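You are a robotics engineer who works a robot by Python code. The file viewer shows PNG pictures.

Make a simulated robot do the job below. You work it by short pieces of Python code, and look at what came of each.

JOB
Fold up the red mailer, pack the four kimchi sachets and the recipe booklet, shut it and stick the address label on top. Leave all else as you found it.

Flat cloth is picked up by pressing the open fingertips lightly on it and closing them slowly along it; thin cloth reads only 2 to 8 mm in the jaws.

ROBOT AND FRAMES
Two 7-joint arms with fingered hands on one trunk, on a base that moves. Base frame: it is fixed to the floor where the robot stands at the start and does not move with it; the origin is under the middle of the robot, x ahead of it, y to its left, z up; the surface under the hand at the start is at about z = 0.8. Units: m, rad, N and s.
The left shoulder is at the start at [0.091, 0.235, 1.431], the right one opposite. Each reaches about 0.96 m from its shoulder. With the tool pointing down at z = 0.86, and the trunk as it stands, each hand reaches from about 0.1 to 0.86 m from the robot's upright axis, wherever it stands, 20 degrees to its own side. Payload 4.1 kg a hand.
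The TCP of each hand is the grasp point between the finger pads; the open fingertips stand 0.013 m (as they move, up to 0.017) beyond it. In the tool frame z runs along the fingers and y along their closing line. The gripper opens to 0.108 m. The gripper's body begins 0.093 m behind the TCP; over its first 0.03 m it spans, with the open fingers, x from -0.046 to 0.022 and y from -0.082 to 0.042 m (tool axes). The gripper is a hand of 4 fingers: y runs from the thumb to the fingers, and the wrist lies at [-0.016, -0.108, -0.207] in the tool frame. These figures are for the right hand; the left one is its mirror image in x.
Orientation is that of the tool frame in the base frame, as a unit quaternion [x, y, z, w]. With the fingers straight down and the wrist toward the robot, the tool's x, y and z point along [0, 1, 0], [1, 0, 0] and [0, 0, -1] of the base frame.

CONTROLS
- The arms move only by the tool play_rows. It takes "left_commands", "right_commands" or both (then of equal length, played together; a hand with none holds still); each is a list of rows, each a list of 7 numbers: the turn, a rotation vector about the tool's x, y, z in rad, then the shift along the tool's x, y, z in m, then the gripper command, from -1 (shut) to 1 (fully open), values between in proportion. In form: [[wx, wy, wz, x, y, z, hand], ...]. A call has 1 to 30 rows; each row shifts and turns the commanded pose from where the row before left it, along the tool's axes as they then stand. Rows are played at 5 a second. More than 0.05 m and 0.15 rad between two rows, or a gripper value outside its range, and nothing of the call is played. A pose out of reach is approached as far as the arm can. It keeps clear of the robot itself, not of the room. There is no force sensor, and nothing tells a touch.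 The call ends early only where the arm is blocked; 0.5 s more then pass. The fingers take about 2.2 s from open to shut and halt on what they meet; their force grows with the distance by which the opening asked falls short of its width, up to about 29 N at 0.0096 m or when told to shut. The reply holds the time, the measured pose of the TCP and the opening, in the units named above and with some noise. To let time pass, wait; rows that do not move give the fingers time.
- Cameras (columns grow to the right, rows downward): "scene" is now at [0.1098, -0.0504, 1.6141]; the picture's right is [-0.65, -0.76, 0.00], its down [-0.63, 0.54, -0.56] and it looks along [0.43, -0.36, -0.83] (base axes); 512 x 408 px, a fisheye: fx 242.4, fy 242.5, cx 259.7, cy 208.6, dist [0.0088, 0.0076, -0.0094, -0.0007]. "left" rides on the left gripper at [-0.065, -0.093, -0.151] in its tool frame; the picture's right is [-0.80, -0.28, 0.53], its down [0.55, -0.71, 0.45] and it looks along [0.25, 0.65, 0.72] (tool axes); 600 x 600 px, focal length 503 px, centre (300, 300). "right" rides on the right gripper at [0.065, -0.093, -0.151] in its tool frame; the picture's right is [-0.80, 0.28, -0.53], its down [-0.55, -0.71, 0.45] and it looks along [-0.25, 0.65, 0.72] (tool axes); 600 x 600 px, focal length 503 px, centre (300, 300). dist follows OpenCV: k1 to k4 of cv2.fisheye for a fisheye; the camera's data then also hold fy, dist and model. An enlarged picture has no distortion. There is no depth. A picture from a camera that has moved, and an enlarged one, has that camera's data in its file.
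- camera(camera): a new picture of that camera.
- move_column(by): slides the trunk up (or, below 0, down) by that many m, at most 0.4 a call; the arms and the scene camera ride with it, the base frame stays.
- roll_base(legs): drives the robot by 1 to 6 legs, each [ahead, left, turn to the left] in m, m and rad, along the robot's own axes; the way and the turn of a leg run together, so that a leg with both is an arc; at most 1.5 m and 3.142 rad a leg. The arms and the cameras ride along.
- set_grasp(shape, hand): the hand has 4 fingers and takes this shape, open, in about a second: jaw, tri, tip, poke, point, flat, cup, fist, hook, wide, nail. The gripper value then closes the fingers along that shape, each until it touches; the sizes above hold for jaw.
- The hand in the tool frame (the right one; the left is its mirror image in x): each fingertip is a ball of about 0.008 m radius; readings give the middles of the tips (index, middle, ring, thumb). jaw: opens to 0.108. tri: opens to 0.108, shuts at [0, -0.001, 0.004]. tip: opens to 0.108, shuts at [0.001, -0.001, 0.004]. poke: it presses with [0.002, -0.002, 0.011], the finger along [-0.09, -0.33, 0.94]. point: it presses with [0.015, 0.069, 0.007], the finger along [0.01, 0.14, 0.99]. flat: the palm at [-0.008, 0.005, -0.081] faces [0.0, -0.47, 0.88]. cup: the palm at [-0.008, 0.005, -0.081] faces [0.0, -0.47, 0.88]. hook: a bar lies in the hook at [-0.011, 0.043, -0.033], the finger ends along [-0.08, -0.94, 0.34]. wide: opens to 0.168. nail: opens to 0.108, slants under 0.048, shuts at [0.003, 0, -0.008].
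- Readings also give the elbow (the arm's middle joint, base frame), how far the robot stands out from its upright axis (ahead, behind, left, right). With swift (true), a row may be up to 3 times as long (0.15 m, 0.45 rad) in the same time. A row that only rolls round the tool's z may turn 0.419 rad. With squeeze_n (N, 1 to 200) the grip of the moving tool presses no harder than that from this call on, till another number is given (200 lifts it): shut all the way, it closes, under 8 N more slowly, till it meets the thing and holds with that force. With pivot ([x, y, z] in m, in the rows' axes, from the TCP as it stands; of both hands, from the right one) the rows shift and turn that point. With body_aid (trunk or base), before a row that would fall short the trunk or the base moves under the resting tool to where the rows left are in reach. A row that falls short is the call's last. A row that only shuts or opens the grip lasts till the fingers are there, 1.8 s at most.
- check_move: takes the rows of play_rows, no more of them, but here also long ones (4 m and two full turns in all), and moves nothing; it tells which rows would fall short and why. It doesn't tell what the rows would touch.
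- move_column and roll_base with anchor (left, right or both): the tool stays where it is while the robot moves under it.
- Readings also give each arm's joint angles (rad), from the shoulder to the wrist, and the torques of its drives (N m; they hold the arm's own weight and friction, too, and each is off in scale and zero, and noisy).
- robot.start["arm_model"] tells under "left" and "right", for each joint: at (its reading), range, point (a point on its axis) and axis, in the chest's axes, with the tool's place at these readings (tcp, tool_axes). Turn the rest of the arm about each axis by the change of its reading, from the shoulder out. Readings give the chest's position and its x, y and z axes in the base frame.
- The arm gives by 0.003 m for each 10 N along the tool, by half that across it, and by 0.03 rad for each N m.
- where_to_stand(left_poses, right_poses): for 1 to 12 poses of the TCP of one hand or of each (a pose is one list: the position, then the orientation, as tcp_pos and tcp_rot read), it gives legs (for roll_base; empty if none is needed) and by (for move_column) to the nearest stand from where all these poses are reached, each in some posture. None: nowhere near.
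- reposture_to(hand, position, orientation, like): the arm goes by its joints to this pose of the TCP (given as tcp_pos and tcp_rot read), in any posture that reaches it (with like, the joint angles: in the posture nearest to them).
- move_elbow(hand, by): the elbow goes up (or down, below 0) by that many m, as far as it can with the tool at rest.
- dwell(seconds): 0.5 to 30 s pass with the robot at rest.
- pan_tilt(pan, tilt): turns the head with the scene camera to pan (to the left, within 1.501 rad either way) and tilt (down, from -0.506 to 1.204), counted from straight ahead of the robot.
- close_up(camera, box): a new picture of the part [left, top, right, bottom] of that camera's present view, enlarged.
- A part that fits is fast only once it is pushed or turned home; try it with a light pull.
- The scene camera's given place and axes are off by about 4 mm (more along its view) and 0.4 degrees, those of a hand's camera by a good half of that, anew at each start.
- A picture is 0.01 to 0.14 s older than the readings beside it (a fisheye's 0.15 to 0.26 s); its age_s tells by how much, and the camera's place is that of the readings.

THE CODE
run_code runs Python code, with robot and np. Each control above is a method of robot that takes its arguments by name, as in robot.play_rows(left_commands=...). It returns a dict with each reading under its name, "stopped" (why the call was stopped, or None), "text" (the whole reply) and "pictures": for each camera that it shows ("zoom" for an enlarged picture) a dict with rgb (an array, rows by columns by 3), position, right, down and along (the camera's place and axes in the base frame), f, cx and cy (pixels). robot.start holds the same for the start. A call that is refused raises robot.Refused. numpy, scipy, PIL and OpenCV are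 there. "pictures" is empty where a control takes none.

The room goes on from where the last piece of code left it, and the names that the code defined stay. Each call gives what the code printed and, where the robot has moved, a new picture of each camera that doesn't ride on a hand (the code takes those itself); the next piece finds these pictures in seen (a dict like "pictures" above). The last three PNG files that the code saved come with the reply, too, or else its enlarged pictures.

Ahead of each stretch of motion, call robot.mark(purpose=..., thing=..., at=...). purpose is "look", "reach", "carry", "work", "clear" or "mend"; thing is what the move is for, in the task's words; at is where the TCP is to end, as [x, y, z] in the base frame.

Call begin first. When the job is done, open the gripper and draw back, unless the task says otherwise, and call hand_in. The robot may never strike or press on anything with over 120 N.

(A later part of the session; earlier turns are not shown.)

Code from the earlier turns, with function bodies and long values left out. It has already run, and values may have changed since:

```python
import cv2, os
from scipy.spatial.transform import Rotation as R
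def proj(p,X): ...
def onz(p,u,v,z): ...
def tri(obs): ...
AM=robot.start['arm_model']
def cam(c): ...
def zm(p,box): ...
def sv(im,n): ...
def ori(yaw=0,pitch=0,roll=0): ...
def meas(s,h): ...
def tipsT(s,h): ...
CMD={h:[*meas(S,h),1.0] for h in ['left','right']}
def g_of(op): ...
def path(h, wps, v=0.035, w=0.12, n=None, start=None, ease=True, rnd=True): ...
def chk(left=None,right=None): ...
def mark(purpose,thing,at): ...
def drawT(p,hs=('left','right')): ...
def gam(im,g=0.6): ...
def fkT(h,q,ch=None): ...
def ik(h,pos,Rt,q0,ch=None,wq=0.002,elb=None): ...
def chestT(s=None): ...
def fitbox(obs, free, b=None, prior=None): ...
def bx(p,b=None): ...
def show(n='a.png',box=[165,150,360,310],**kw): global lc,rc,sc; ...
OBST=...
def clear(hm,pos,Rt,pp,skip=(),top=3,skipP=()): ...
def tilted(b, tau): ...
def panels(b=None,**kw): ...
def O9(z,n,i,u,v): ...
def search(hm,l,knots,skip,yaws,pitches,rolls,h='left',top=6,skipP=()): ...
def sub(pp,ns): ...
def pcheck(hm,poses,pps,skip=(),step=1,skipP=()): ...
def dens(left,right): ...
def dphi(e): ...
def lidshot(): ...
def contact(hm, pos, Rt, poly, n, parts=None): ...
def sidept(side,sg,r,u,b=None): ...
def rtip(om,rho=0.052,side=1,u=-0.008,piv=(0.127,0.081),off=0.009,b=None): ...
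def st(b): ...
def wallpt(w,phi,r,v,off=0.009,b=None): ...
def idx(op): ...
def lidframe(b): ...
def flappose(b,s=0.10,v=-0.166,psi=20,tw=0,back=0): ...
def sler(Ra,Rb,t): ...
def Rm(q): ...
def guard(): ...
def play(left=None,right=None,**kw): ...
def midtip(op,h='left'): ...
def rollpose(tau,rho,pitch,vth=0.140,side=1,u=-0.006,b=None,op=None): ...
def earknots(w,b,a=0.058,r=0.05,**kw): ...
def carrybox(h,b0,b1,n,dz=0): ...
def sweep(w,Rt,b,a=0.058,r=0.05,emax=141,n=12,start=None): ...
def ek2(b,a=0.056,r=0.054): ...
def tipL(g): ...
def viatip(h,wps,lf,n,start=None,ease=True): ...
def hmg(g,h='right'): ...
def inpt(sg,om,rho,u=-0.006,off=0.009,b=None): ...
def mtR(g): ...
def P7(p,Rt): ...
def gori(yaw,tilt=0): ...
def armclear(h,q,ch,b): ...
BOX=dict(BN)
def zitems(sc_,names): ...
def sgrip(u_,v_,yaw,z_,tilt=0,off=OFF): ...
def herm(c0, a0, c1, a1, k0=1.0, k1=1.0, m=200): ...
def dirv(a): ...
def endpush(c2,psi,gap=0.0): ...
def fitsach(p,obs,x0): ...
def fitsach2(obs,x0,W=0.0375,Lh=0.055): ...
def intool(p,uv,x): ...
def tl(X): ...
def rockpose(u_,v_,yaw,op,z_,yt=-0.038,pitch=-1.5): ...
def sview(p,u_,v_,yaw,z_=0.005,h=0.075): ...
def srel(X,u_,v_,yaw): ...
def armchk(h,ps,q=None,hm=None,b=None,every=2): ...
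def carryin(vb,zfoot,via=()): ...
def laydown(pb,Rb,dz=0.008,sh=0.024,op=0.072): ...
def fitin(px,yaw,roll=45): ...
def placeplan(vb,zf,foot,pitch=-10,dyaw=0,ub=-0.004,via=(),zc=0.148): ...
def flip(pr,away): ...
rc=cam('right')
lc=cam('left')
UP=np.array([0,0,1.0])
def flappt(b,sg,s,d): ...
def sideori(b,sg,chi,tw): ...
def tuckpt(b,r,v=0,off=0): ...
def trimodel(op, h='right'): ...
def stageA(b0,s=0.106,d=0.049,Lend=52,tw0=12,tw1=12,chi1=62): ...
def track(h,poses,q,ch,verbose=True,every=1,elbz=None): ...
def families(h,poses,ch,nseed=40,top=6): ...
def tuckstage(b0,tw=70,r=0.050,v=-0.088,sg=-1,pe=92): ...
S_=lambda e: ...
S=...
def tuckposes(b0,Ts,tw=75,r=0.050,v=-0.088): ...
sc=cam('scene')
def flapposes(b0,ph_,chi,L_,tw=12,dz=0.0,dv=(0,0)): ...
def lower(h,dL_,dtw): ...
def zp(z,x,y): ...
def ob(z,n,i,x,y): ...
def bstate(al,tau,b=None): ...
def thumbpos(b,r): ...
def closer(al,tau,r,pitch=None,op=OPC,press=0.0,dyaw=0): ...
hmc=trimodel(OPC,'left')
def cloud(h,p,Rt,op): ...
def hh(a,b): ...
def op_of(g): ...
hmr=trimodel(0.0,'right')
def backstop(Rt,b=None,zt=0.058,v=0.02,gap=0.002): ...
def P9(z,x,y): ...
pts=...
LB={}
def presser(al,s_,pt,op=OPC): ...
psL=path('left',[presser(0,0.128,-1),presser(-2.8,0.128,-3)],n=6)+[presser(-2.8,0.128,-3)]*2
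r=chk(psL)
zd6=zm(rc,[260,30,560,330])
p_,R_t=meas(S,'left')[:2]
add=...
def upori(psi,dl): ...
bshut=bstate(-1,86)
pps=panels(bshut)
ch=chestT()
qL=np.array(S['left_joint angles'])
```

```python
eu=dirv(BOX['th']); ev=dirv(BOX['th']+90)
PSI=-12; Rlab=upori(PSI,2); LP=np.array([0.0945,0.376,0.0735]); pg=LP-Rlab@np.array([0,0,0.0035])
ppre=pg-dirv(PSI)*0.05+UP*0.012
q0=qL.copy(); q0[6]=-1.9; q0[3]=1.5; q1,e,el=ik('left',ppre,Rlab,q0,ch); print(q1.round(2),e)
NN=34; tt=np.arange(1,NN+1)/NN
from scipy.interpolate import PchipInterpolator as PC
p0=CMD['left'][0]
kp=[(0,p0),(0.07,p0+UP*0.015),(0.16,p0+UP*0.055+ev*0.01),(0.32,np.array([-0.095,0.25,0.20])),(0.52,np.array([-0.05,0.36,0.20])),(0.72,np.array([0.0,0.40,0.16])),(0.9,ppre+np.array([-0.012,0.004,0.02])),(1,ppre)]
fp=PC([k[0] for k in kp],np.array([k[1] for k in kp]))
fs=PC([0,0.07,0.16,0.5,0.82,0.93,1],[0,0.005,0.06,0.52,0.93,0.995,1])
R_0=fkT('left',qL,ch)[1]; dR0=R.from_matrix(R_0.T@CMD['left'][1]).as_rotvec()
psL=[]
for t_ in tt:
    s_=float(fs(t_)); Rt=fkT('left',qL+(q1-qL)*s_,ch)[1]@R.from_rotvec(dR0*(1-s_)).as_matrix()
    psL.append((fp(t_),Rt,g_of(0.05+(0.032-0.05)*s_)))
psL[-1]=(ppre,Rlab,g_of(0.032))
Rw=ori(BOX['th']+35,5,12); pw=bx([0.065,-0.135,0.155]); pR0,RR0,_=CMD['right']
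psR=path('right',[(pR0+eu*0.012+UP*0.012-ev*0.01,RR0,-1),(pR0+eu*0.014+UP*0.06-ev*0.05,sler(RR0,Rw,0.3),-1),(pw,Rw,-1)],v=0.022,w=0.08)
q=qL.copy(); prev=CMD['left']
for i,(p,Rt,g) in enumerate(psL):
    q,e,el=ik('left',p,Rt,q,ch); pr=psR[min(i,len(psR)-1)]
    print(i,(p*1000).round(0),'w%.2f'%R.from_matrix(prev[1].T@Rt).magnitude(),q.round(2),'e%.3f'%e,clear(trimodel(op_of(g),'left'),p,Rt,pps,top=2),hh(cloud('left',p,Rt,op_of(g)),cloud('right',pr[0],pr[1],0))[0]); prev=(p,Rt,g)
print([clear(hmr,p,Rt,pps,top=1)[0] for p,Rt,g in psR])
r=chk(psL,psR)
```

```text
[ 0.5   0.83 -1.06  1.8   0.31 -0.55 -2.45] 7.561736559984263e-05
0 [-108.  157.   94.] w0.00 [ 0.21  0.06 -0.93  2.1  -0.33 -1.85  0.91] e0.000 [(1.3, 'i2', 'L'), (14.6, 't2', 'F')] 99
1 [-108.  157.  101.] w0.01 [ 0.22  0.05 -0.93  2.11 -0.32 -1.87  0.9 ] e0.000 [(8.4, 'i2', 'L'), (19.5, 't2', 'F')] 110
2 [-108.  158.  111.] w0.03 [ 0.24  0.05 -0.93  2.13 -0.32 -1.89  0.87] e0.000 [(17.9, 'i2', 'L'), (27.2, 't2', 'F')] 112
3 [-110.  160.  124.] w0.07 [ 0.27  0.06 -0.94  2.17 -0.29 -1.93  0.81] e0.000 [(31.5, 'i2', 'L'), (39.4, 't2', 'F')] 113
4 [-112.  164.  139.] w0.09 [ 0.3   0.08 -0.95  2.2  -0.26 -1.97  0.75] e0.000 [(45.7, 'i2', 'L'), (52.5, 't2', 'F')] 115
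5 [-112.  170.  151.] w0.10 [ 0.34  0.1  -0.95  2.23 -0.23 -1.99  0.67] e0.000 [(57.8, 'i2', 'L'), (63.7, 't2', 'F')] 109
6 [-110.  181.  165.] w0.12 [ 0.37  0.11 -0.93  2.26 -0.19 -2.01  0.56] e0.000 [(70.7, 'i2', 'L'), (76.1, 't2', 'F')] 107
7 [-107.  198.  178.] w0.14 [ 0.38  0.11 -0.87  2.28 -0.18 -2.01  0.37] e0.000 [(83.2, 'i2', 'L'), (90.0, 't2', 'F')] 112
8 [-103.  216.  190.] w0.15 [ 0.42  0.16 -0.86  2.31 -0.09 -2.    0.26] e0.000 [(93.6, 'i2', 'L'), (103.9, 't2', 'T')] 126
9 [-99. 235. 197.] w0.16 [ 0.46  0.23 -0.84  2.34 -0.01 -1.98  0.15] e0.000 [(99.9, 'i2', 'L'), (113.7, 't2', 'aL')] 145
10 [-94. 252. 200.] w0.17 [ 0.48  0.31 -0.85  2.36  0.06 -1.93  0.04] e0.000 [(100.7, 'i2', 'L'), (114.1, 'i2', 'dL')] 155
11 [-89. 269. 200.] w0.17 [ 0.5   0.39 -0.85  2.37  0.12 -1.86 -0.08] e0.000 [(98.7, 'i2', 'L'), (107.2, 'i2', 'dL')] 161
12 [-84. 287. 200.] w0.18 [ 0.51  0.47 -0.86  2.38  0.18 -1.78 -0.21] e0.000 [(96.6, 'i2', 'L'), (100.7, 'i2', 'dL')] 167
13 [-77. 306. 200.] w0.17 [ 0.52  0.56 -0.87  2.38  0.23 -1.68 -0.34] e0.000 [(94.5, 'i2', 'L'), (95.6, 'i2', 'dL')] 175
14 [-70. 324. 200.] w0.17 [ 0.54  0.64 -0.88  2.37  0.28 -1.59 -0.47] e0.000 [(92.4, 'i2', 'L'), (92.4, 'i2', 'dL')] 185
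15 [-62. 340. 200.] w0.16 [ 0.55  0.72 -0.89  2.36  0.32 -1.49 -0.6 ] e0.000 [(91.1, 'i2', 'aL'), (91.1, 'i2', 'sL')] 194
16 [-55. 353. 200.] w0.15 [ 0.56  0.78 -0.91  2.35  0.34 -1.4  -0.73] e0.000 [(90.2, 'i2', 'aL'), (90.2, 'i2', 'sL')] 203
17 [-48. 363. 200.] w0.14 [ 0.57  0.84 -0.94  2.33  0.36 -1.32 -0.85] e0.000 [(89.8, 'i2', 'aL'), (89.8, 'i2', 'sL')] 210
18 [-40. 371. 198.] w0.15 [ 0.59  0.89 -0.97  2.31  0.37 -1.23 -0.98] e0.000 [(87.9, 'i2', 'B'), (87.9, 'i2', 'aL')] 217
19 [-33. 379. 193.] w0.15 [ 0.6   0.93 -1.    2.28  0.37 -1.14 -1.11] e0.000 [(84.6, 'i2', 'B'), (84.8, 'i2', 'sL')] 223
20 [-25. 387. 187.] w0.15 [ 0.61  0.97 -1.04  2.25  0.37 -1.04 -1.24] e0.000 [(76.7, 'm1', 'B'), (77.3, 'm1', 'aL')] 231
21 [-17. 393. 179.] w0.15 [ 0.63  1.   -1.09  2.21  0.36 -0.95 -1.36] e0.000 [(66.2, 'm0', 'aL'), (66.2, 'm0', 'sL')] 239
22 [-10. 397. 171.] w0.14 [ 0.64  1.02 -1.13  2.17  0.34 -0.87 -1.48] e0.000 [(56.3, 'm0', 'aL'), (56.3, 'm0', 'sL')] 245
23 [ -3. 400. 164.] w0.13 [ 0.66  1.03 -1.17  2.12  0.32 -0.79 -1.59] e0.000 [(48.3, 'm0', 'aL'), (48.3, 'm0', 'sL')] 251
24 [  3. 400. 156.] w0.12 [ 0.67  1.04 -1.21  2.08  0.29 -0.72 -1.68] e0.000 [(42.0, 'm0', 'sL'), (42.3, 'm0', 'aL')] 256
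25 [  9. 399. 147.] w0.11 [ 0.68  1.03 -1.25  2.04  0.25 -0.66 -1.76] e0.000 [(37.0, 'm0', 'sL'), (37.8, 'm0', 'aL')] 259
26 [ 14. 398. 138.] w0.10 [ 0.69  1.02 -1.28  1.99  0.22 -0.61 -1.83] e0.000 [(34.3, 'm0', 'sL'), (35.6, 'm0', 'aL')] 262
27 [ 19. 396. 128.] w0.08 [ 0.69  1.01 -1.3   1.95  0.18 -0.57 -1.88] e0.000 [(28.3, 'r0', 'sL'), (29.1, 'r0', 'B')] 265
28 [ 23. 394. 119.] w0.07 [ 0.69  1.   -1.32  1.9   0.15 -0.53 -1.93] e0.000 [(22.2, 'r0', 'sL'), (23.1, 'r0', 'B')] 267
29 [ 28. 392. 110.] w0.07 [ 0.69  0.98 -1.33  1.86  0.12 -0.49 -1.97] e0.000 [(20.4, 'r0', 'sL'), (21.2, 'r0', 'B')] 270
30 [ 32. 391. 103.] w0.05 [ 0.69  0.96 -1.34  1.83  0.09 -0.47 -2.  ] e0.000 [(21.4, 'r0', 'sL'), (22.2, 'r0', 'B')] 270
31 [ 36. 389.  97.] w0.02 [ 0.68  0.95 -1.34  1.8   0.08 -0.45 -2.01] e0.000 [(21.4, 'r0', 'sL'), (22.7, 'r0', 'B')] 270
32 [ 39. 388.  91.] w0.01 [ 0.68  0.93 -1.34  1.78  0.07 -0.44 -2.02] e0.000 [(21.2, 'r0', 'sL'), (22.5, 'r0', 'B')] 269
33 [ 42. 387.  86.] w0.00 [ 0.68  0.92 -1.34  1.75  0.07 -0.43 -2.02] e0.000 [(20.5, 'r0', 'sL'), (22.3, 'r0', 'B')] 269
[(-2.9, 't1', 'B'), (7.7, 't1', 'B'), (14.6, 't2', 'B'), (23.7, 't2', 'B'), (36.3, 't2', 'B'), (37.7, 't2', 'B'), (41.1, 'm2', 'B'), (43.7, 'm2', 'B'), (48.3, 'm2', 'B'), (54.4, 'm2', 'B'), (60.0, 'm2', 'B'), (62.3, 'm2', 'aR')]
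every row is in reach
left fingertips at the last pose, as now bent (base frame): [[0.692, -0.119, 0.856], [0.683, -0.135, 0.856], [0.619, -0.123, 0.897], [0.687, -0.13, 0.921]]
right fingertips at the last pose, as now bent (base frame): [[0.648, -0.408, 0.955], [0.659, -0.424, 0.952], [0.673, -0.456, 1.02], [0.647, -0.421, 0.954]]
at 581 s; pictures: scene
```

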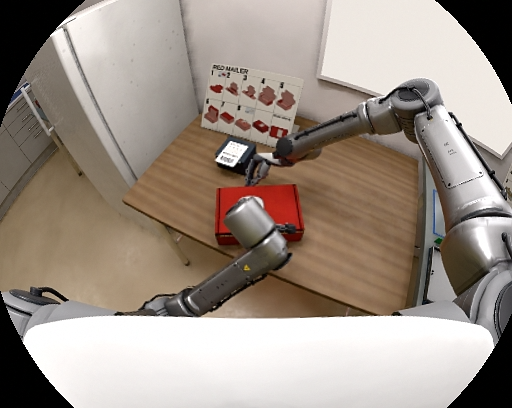

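```python
NN=38; tt=np.arange(1,NN+1)/NN
kp=[(0,p0),(0.06,p0+UP*0.015),(0.15,p0+UP*0.05+ev*0.012),(0.32,np.array([-0.085,0.25,0.18])),(0.52,np.array([-0.045,0.36,0.185])),(0.72,np.array([0.0,0.40,0.16])),(0.9,ppre+np.array([-0.012,0.006,0.02])),(1,ppre)]
fp=PC([k[0] for k in kp],np.array([k[1] for k in kp])); fs6=PC([0,0.06,0.15,0.32,0.5,0.82,1],[0,0.02,0.13,0.40,0.62,0.95,1])
psL=[]
for t_ in tt:
    s_=float(fs(t_)); qq=qL+(q1-qL)*s_; qq[5]=qL[5]+(q1[5]-qL[5])*float(fs6(t_))
    psL.append((fp(t_),fkT('left',qq,ch)[1]@R.from_rotvec(dR0*(1-s_)).as_matrix(),g_of(0.05+(0.032-0.05)*s_)))
psL[-1]=(ppre,Rlab,g_of(0.032))
q=qL.copy(); o_=[]; prev=CMD['left']
for i,(p,Rt,g) in enumerate(psL):
    q,e,el=ik('left',p,Rt,q,ch); pr=psR[min(i,len(psR)-1)]
    o_.append((clear(trimodel(op_of(g),'left'),p,Rt,pps,top=1)[0][0],round(float(q[5]),2),round(R.from_matrix(prev[1].T@Rt).magnitude(),2),hh(cloud('left',p,Rt,op_of(g)),cloud('right',pr[0],pr[1],0))[0])); prev=(p,Rt,g)
print(np.array(o_).T)
r=chk(psL,psR)
if 'every row' in r['text'] and min(a[0] for a in o_[2:])>12:
    mark('reach','address label',ppre)
    play(left=psL,right=psR)
    show('a.png',box=[190,130,330,265],b=bshut)
```

```text
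[[ 2.40e+00  9.60e+00  1.88e+01  3.06e+01  4.23e+01  5.15e+01  5.85e+01
   6.56e+01  7.44e+01  8.11e+01  8.48e+01  8.59e+01  8.51e+01  8.38e+01
   8.23e+01  8.06e+01  7.89e+01  7.75e+01  7.67e+01  7.60e+01  7.49e+01
   7.36e+01  7.18e+01  6.52e+01  5.78e+01  5.15e+01  4.63e+01  4.18e+01
   3.79e+01  3.55e+01  3.22e+01  2.58e+01  2.26e+01  2.27e+01  2.33e+01
   2.27e+01  2.19e+01  2.05e+01]
 [-1.84e+00 -1.85e+00 -1.86e+00 -1.86e+00 -1.86e+00 -1.85e+00 -1.83e+00
  -1.80e+00 -1.76e+00 -1.71e+00 -1.65e+00 -1.59e+00 -1.53e+00 -1.45e+00
  -1.38e+00 -1.30e+00 -1.22e+00 -1.14e+00 -1.07e+00 -1.01e+00 -9.40e-01
  -8.70e-01 -8.00e-01 -7.40e-01 -6.80e-01 -6.20e-01 -5.80e-01 -5.40e-01
  -5.10e-01 -4.80e-01 -4.60e-01 -4.50e-01 -4.30e-01 -4.20e-01 -4.00e-01
  -3.90e-01 -3.80e-01 -3.70e-01]
 [ 1.00e-02  2.00e-02  3.00e-02  6.00e-02  9.00e-02  9.00e-02  1.00e-01
   1.20e-01  1.30e-01  1.40e-01  1.50e-01  1.50e-01  1.50e-01  1.60e-01
   1.50e-01  1.50e-01  1.50e-01  1.40e-01  1.30e-01  1.30e-01  1.30e-01
   1.30e-01  1.30e-01  1.30e-01  1.30e-01  1.20e-01  1.20e-01  1.10e-01
   1.00e-01  9.00e-02  7.00e-02  7.00e-02  6.00e-02  5.00e-02  3.00e-02
   1.00e-02  1.00e-02  0.00e+00]
 [ 9.90e+01  1.10e+02  1.14e+02  1.19e+02  1.24e+02  1.22e+02  1.22e+02
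   1.26e+02  1.36e+02  1.43e+02  1.49e+02  1.52e+02  1.55e+02  1.60e+02
   1.67e+02  1.75e+02  1.85e+02  1.94e+02  2.03e+02  2.10e+02  2.18e+02
   2.25e+02  2.31e+02  2.38e+02  2.43e+02  2.49e+02  2.53e+02  2.57e+02
   2.60e+02  2.63e+02  2.65e+02  2.68e+02  2.70e+02  2.72e+02  2.72e+02
   2.71e+02  2.70e+02  2.69e+02]]
every row is in reach
left fingertips at the last pose, as now bent (base frame): [[0.692, -0.119, 0.856], [0.684, -0.134, 0.856], [0.619, -0.123, 0.897], [0.687, -0.13, 0.921]]
right fingertips at the last pose, as now bent (base frame): [[0.648, -0.409, 0.955], [0.659, -0.424, 0.952], [0.673, -0.456, 1.02], [0.646, -0.421, 0.954]]
left tcp [ 43.2 387.3  83.9] err [ 1.   0.2 -1.7] ang [168.1 -87.9   0.2] rerr 0.005 open 0.0316 tri
   tips [[48.5, 396.3, 59.2], [44.3, 377.1, 59.4], [-20.4, 372.6, 93.6], [46.3, 384.4, 109.1]]
   q [0.805, 0.958, -1.532, 1.721, -0.161, -0.379, -1.679] elbow [-0.43  0.55  0.35]
   tau [20.5, 9.82, 9.56, 3.1, -0.9, 0.13, -0.15]
right tcp [ 82.3  93.  154.6] err [-0.1  0.1 -0.4] ang [62.4  4.8 11.9] rerr 0.004 open 0.0 tri
   tips [[77.1, 103.2, 153.2], [91.4, 91.2, 149.7], [113.5, 63.9, 217.9], [78.2, 91.8, 151.8]]
   q [1.965, 0.691, -2.553, 2.049, 2.55, 0.454, -0.148] elbow [ 0.02 -0.14  0.67]
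   tau [21.06, 5.25, 2.9, -0.87, -0.4, 0.76, 0.05]
t 594.2 chest [-0.501 -0.033  0.493]
at 594 s; pictures: scene, a.png
```

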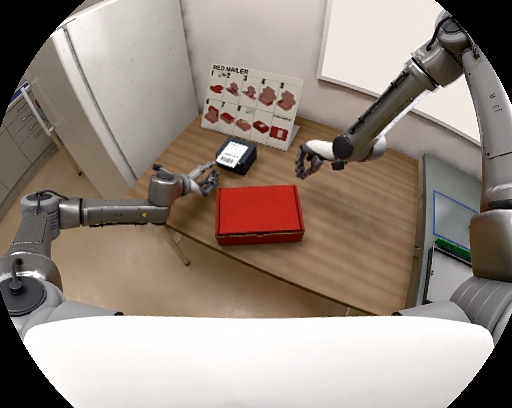

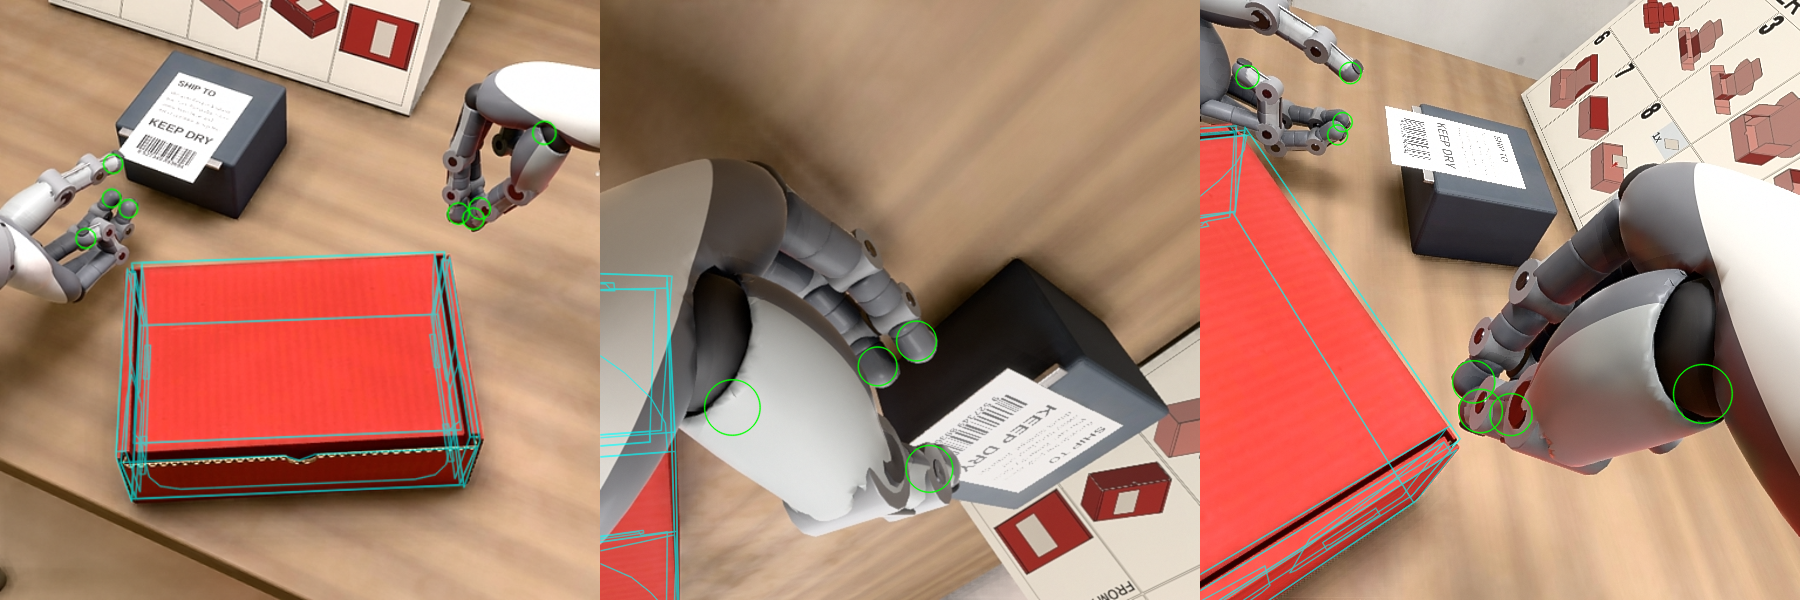

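```python
z1=zm(sc,[208,170,312,255]); zl=zm(lc,[280,300,560,580]); zr=zm(rc,[80,30,340,290])
sv(cv2.resize(z1['rgb'],(1200,1200),interpolation=cv2.INTER_CUBIC),'a.png')
def lab_over(z):
    im=drawT(dict(z),('left',)); Pq=np.array([LB[k] for k in('lab_fl','lab_fr','lab_br','lab_bl')]); uv=proj(z,Pq)
    cv2.polylines(im,[np.round((uv-.5)*8).astype(np.int32)],True,(255,0,0),1,cv2.LINE_AA,3); return im
sv(np.hstack([cv2.resize(lab_over(z),(900,900)) for z in (zl,zr)]),'b.png')
```

```text
at 594 s; pictures: a.png, b.png
```

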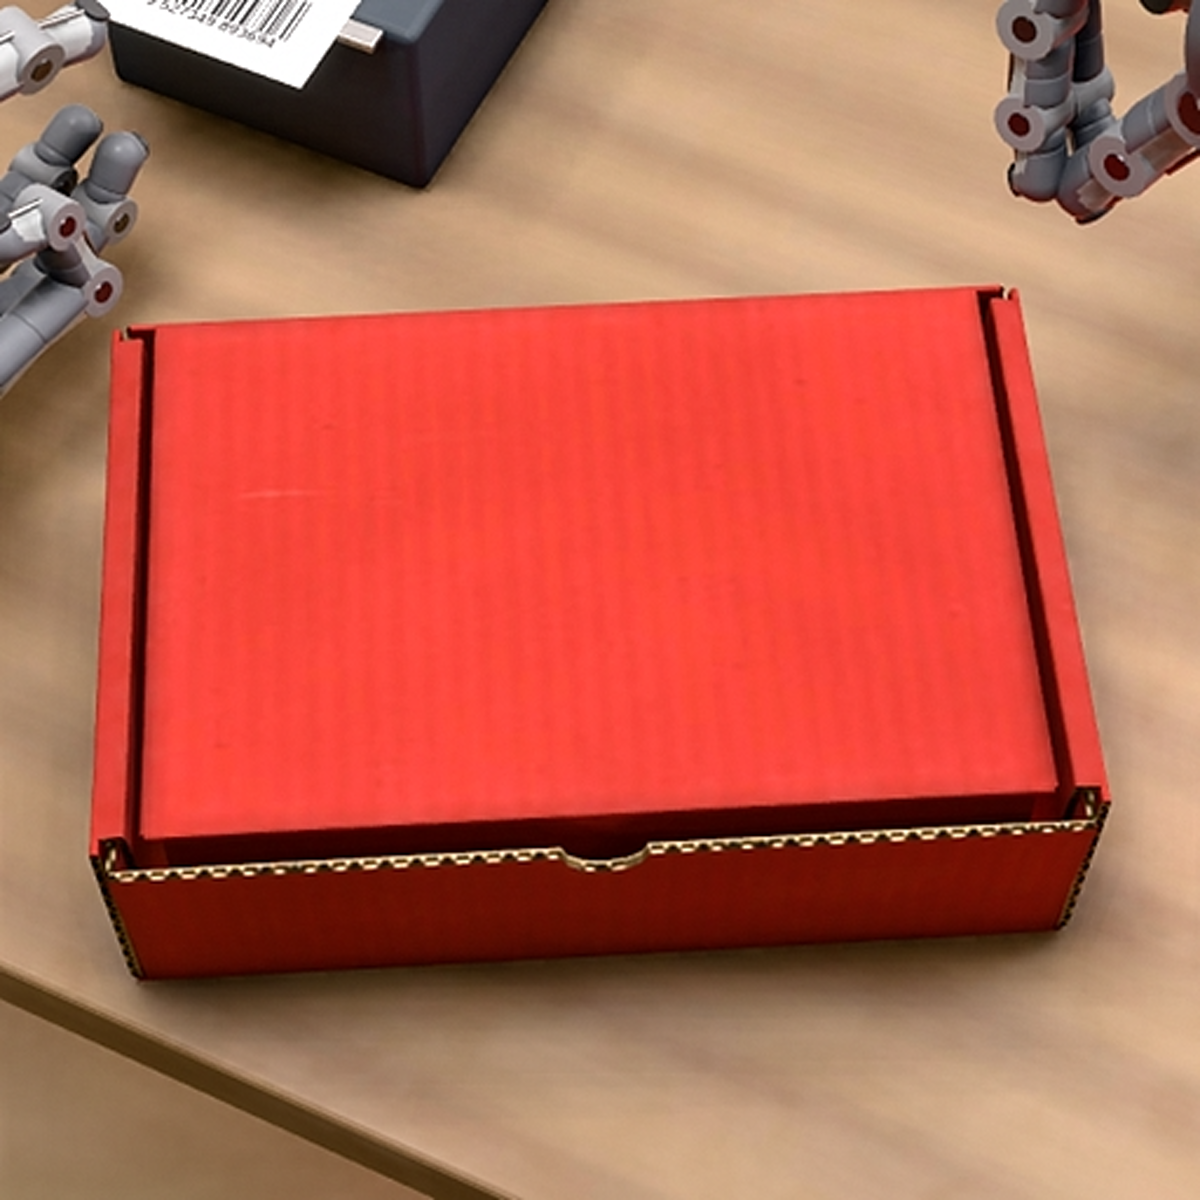

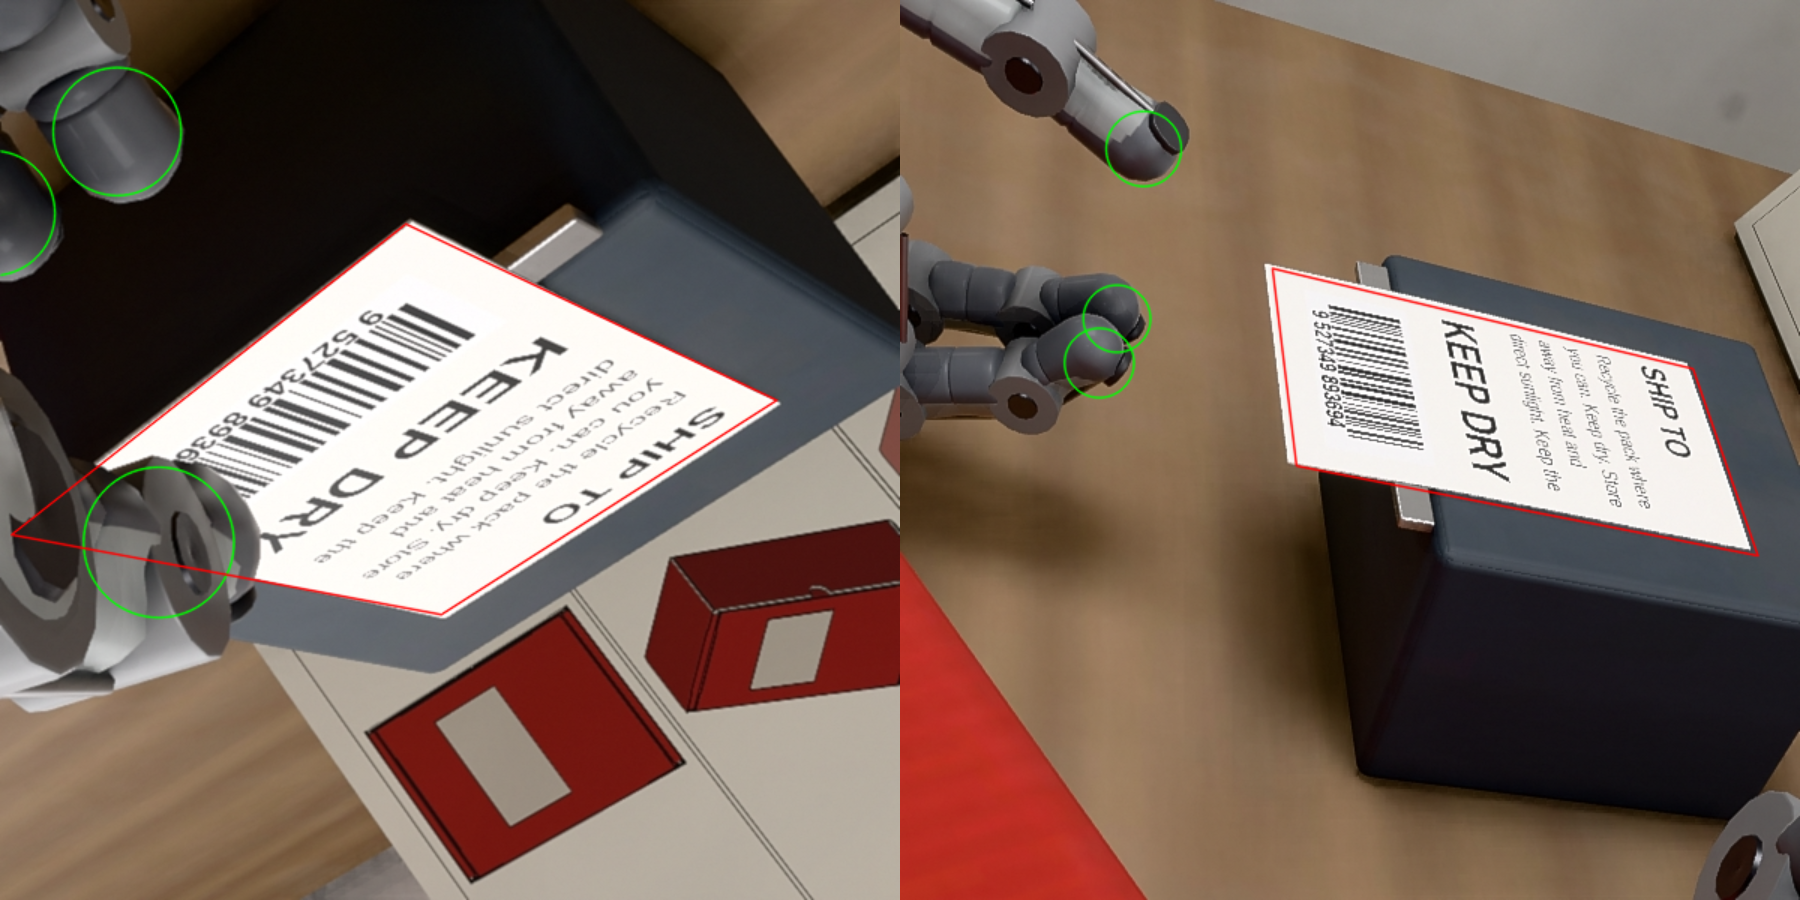

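```python
kk=512/1200
obs=[(z1,'L',1,142*kk,836*kk),(z1,'L',2,1056*kk,790*kk),(z1,'B',1,130*kk,331*kk),(z1,'B',2,1000*kk,289*kk),(z1,'F',1,112*kk,878*kk),(z1,'F',5,1094*kk,824*kk),(z1,'F',0,142*kk,979*kk),(z1,'F',6,1058*kk,929*kk),(z1,'sL',1,93*kk,857*kk),(z1,'sR',1,1107*kk,802*kk),(z1,'sL',2,115*kk,333*kk),(z1,'sR',2,1016*kk,291*kk)]
b2=fitbox(obs,['u','v','th','B','L','F'],bshut); print('alpha',180-b2['B']-b2['L'])
BOX.update(b2); pps=panels(BOX)
LP=np.array([0.0935,0.375,0.0745]); pg=LP-Rlab@np.array([0,0,0.0035])
psL=path('left',[(pg-dirv(PSI)*0.025+UP*0.001,Rlab,g_of(0.028)),(pg,Rlab,g_of(0.022))],n=8)
print([clear(trimodel(op_of(g),'left'),p,Rt,pps,top=2) for p,Rt,g in psL[-3:]])
r=chk(psL)
if 'every row' in r['text']:
    mark('reach','address label',pg)
    play(left=psL)
    lc=cam('left'); rc=cam('right'); zl=zm(lc,[200,280,480,560]); zr=zm(rc,[120,50,300,230])
    sv(np.hstack([cv2.resize(lab_over(z),(900,900)) for z in (zl,zr)]),'b.png')
```

```text
{'u': -0.0378, 'v': 0.1818, 'th': 28.3, 'B': 88.4, 'L': 93.0, 'F': 84.5} res mm [0.5 0.5 0.8 0.9 1.5 1.  2.1 2.3 0.4 0.6 0.4 0.4]
alpha -1.359678765326791
[[(6.3, 'i2', 'label'), (12.2, 'palm', 'sL')], [(5.7, 'i2', 'label'), (13.1, 'palm', 'sL')], [(5.5, 'i2', 'label'), (12.8, 'i2', 'disp')]]
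every row is in reach
left fingertips at the last pose, as now bent (base frame): [[0.736, -0.141, 0.853], [0.727, -0.158, 0.853], [0.663, -0.146, 0.886], [0.731, -0.151, 0.902]]
left tcp [ 90.8 376.7  75.2] err [0.7 1.  0.6] ang [168.1 -87.8   0.2] rerr 0.005 open 0.0221 tri
   tips [[95.4, 384.6, 56.6], [92.2, 366.4, 56.3], [26.3, 362.5, 85.7], [94.1, 375.6, 95.2]]
   q [0.869, 0.845, -1.559, 1.578, -0.106, -0.349, -1.684] elbow [-0.39  0.53  0.34]
   tau [22.43, 8.64, 9.75, 2.58, -0.86, 0.15, -0.18]
t 596.5 chest [-0.501 -0.033  0.493]
at 596 s; pictures: scene, b.png
```

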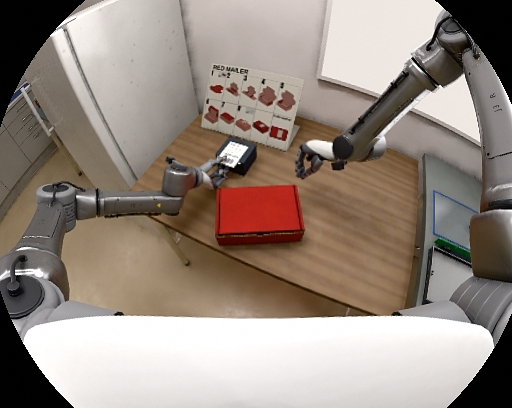

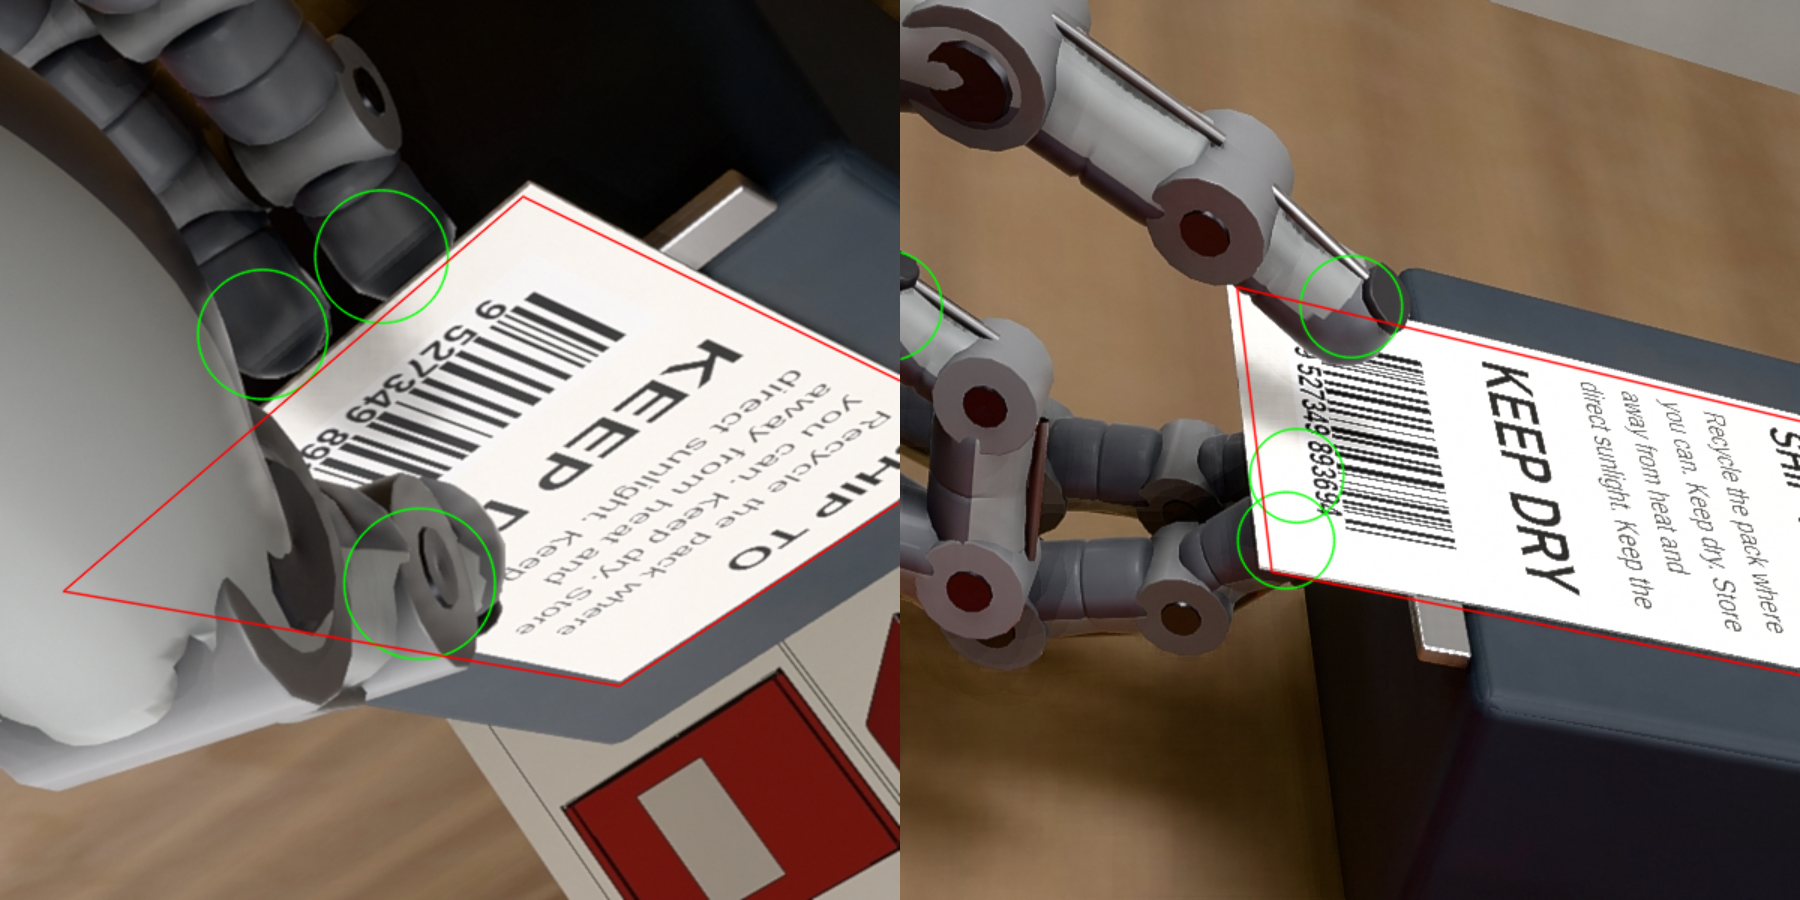

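```python
pg2=pg-UP*0.0022
psL=path('left',[(pg2,Rlab,g_of(0.008))],n=3,ease=False)+[(pg2,Rlab,-1)]*4
mark('reach','address label',pg2)
play(left=psL,squeeze_n=10)
lc=cam('left'); rc=cam('right'); zl=zm(lc,[200,280,480,560]); zr=zm(rc,[120,30,360,270])
sv(np.hstack([cv2.resize(lab_over(z),(900,900)) for z in (zl,zr)]),'b.png')
```

```text
left tcp [ 91.  377.2  72.7] err [0.9 1.5 0.3] ang [ 1.681e+02 -8.790e+01  1.000e-01] rerr 0.003 open 0.0058 tri
   tips [[95.6, 385.1, 66.0], [91.1, 366.9, 65.6], [16.6, 365.4, 80.7], [94.3, 378.6, 79.1]]
   q [0.866, 0.841, -1.555, 1.571, -0.11, -0.346, -1.684] elbow [-0.39  0.53  0.34]
   tau [19.17, 8.26, 7.8, 1.35, -0.52, 0.17, -0.1]
t 600.0 chest [-0.501 -0.033  0.493]
at 600 s; pictures: scene, b.png
```

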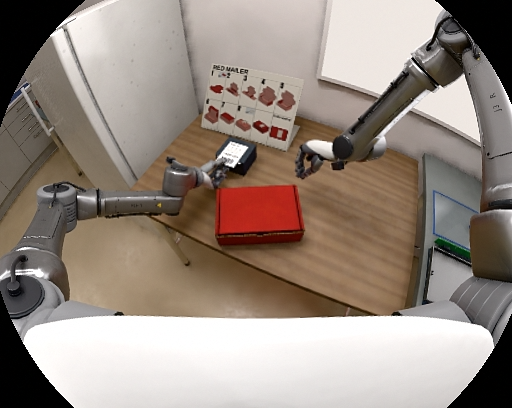

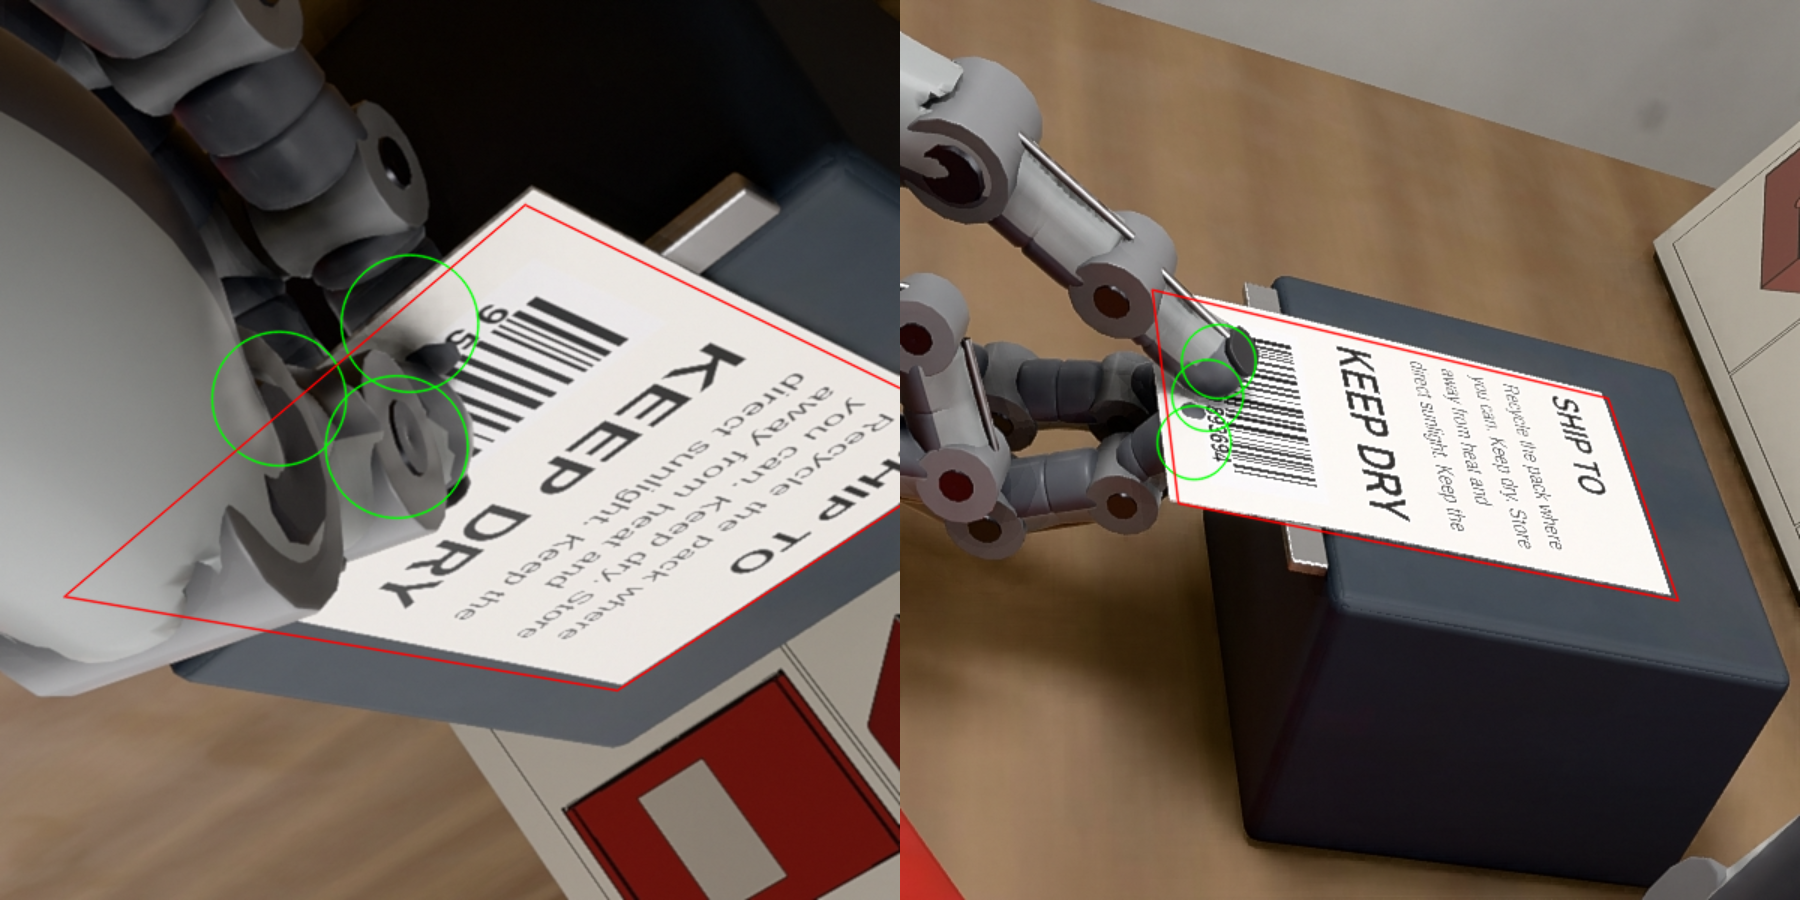

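```python
psL=path('left',[(pg2+np.array([-0.010,0,0.004]),Rlab,-1),(pg2+np.array([-0.026,0.002,0.018]),Rlab,-1)],n=9)
print([clear(trimodel(0.003,'left'),p,Rt,pps,top=1) for p,Rt,g in psL[-3:]])
r=chk(psL)
if 'every row' in r['text']:
    mark('carry','address label',psL[-1][0])
    play(left=psL)
    lc=cam('left'); rc=cam('right'); zl=zm(lc,[200,280,520,600]); zr=zm(rc,[100,10,380,290])
    sv(np.hstack([cv2.resize(lab_over(z),(900,900)) for z in (zl,zr)]),'b.png')
```

```text
[[(2.0, 'i2', 'label')], [(5.7, 'i2', 'label')], [(7.1, 'i2', 'label')]]
every row is in reach
left fingertips at the last pose, as now bent (base frame): [[0.71, -0.133, 0.887], [0.701, -0.149, 0.886], [0.628, -0.132, 0.9], [0.707, -0.139, 0.899]]
left tcp [ 65.3 378.7  90.6] err [1.2 0.9 0.2] ang [168.1 -88.2   0. ] rerr 0.004 open 0.0037 tri
   tips [[71.0, 386.9, 83.1], [66.5, 368.7, 83.1], [-9.1, 366.7, 98.2], [67.9, 380.2, 95.9]]
   q [0.855, 0.918, -1.557, 1.689, -0.133, -0.389, -1.672] elbow [-0.41  0.55  0.35]
   tau [20.29, 8.77, 10.2, 2.04, -1.06, 0.28, -0.17]
t 602.3 chest [-0.501 -0.033  0.493]
at 602 s; pictures: scene, b.png
```

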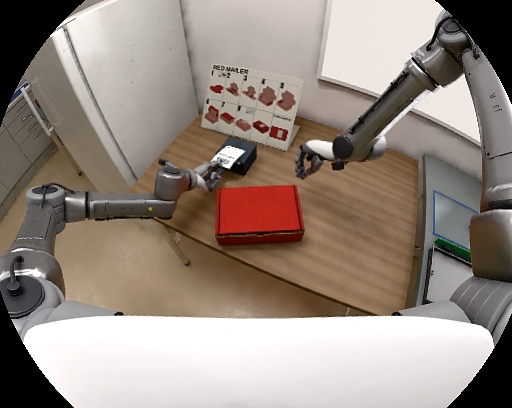

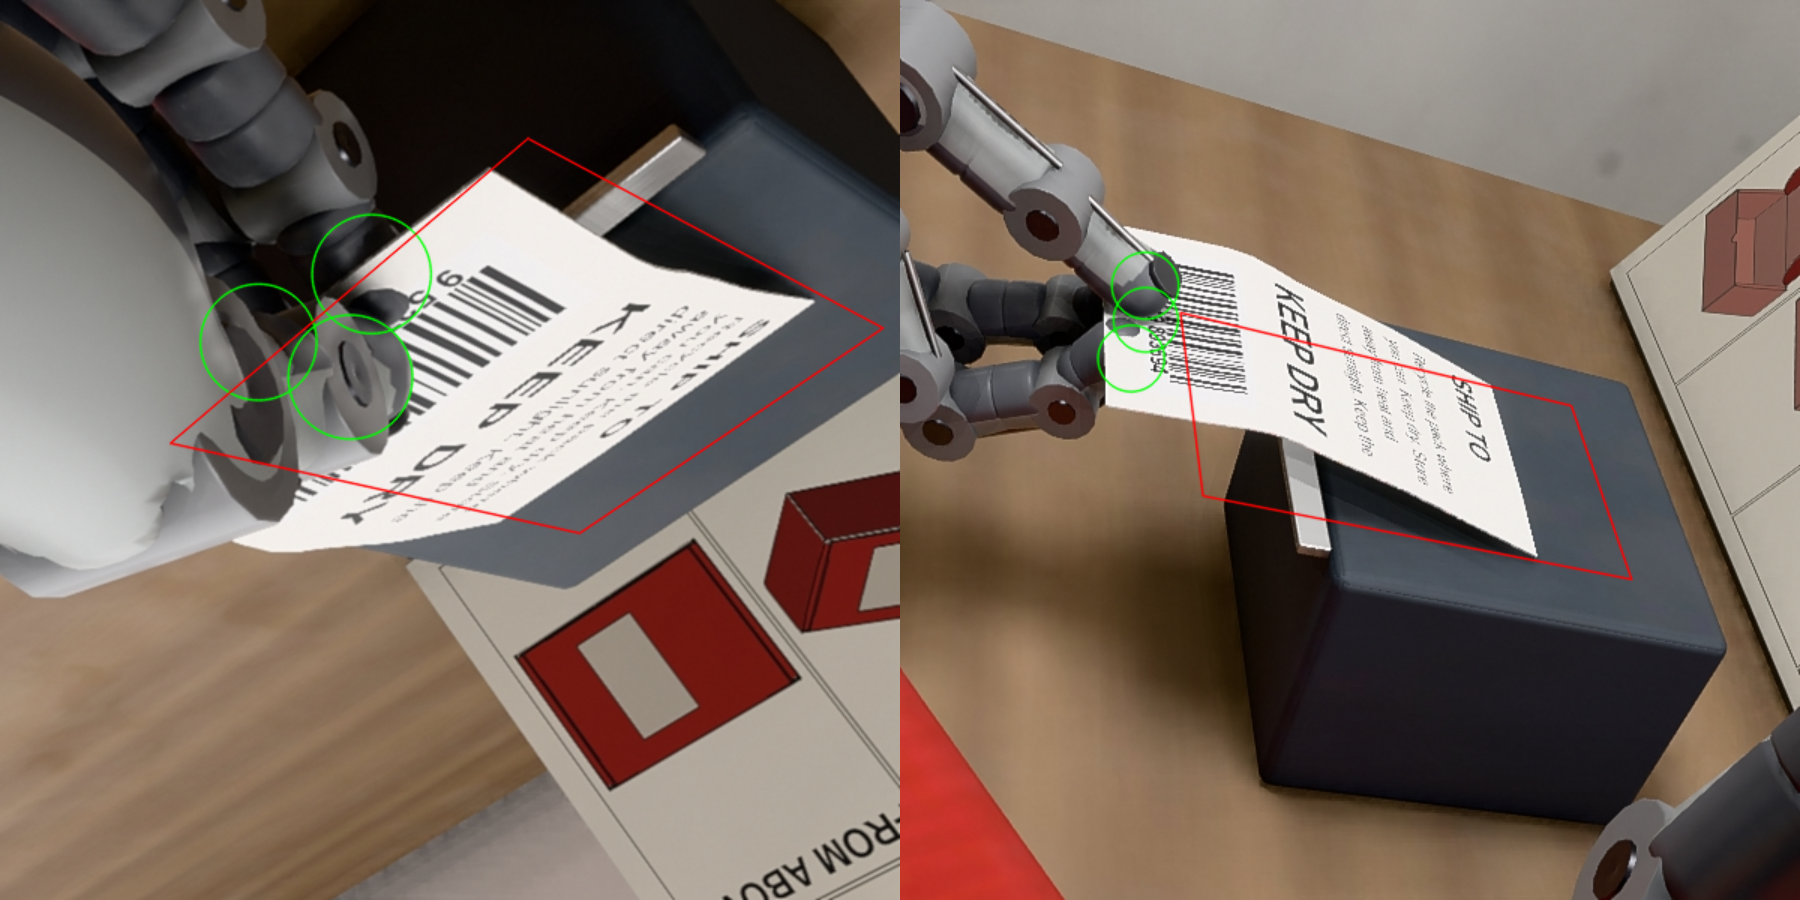

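```python
eu=dirv(BOX['th']); ev=dirv(BOX['th']+90); PS2=BOX['th']+PSI
pc_=CMD['left'][0]; Rh=upori(PS2,6); ph=bx([-0.035,-0.015,0.185])
psL=path('left',[(pc_+np.array([-0.008,0,0.045]),Rlab,-1),(pc_+np.array([-0.025,-0.02,0.095]),sler(Rlab,Rh,0.1),-1),(bx([0.0,0.10,0.198]),sler(Rlab,Rh,0.6),-1),(ph,Rh,-1)],v=0.02,w=0.07)
q=np.array(S['left_joint angles']); ch=chestT(); crr=cloud('right',*meas(S,'right')[:2],0)
for i,(p,Rt,g) in enumerate(psL):
    q,e,el=ik('left',p,Rt,q,ch)
    if i%3==0 or i==len(psL)-1: print(i,(p*1000).round(0),q.round(2),'e%.3f'%e,clear(trimodel(0.003,'left'),p,Rt,pps,top=1),hh(cloud('left',p,Rt,0.003),crr))
r=chk(psL)
if 'every row' in r['text']:
    mark('carry','address label',psL[-1][0])
    play(left=psL)
    show('a.png',box=[200,150,330,265],only=['L'])
```

```text
0 [ 64. 378.  93.] [ 0.87  0.92 -1.57  1.69 -0.12 -0.39 -1.67] e0.000 [(8.7, 'i2', 'label')] (252, 'r1', 'i2')
3 [ 57. 378. 130.] [ 0.94  0.98 -1.61  1.8  -0.06 -0.43 -1.67] e0.000 [(20.1, 'r0', 'sL')] (246, 'r1', 'i1')
6 [ 40. 359. 183.] [ 1.03  1.05 -1.65  2.01  0.02 -0.61 -1.65] e0.000 [(57.0, 'm0', 'B')] (222, 'm2', 'i0')
9 [ -7. 325. 190.] [ 0.99  1.04 -1.66  2.2  -0.03 -0.89 -1.58] e0.000 [(58.6, 'm0', 'L')] (205, 'm2', 'i0')
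12 [-55. 291. 195.] [ 0.94  0.98 -1.68  2.36 -0.08 -1.19 -1.51] e0.000 [(65.1, 'm0', 'L')] (201, 'm2', 'i1')
15 [-81. 249. 196.] [ 0.91  0.81 -1.7   2.44 -0.1  -1.5  -1.46] e0.000 [(67.5, 'm0', 'L')] (190, 'm2', 'i1')
18 [-69. 191. 189.] [ 0.91  0.56 -1.68  2.36 -0.03 -1.74 -1.4 ] e0.000 [(62.1, 'm0', 'L')] (148, 'm2', 'i1')
21 [-62. 154. 185.] [ 0.9   0.4  -1.65  2.28  0.   -1.86 -1.36] e0.000 [(57.1, 'm0', 'F')] (126, 'm2', 'i2')
22 [-61. 152. 185.] [ 0.9   0.39 -1.65  2.27  0.01 -1.87 -1.36] e0.000 [(56.7, 'm0', 'F')] (125, 'm2', 'i2')
every row is in reach
left fingertips at the last pose, as now bent (base frame): [[0.529, -0.318, 0.979], [0.528, -0.337, 0.98], [0.457, -0.357, 0.999], [0.528, -0.325, 0.992]]
left tcp [-59.6 152.9 185. ] err [ 1.9  1.  -0. ] ang [-163.8  -84.3   -0. ] rerr 0.006 open 0.0017 tri
   tips [[-58.8, 162.7, 179.0], [-54.1, 144.2, 179.0], [-119.0, 107.5, 197.3], [-57.6, 154.5, 190.7]]
   q [0.906, 0.401, -1.662, 2.286, -0.003, -1.873, -1.354] elbow [-0.29  0.41  0.27]
   tau [16.71, 1.12, 7.73, 4.84, -1.84, -0.12, -0.1]
t 608.1 chest [-0.501 -0.033  0.492]
at 608 s; pictures: scene, a.png
```

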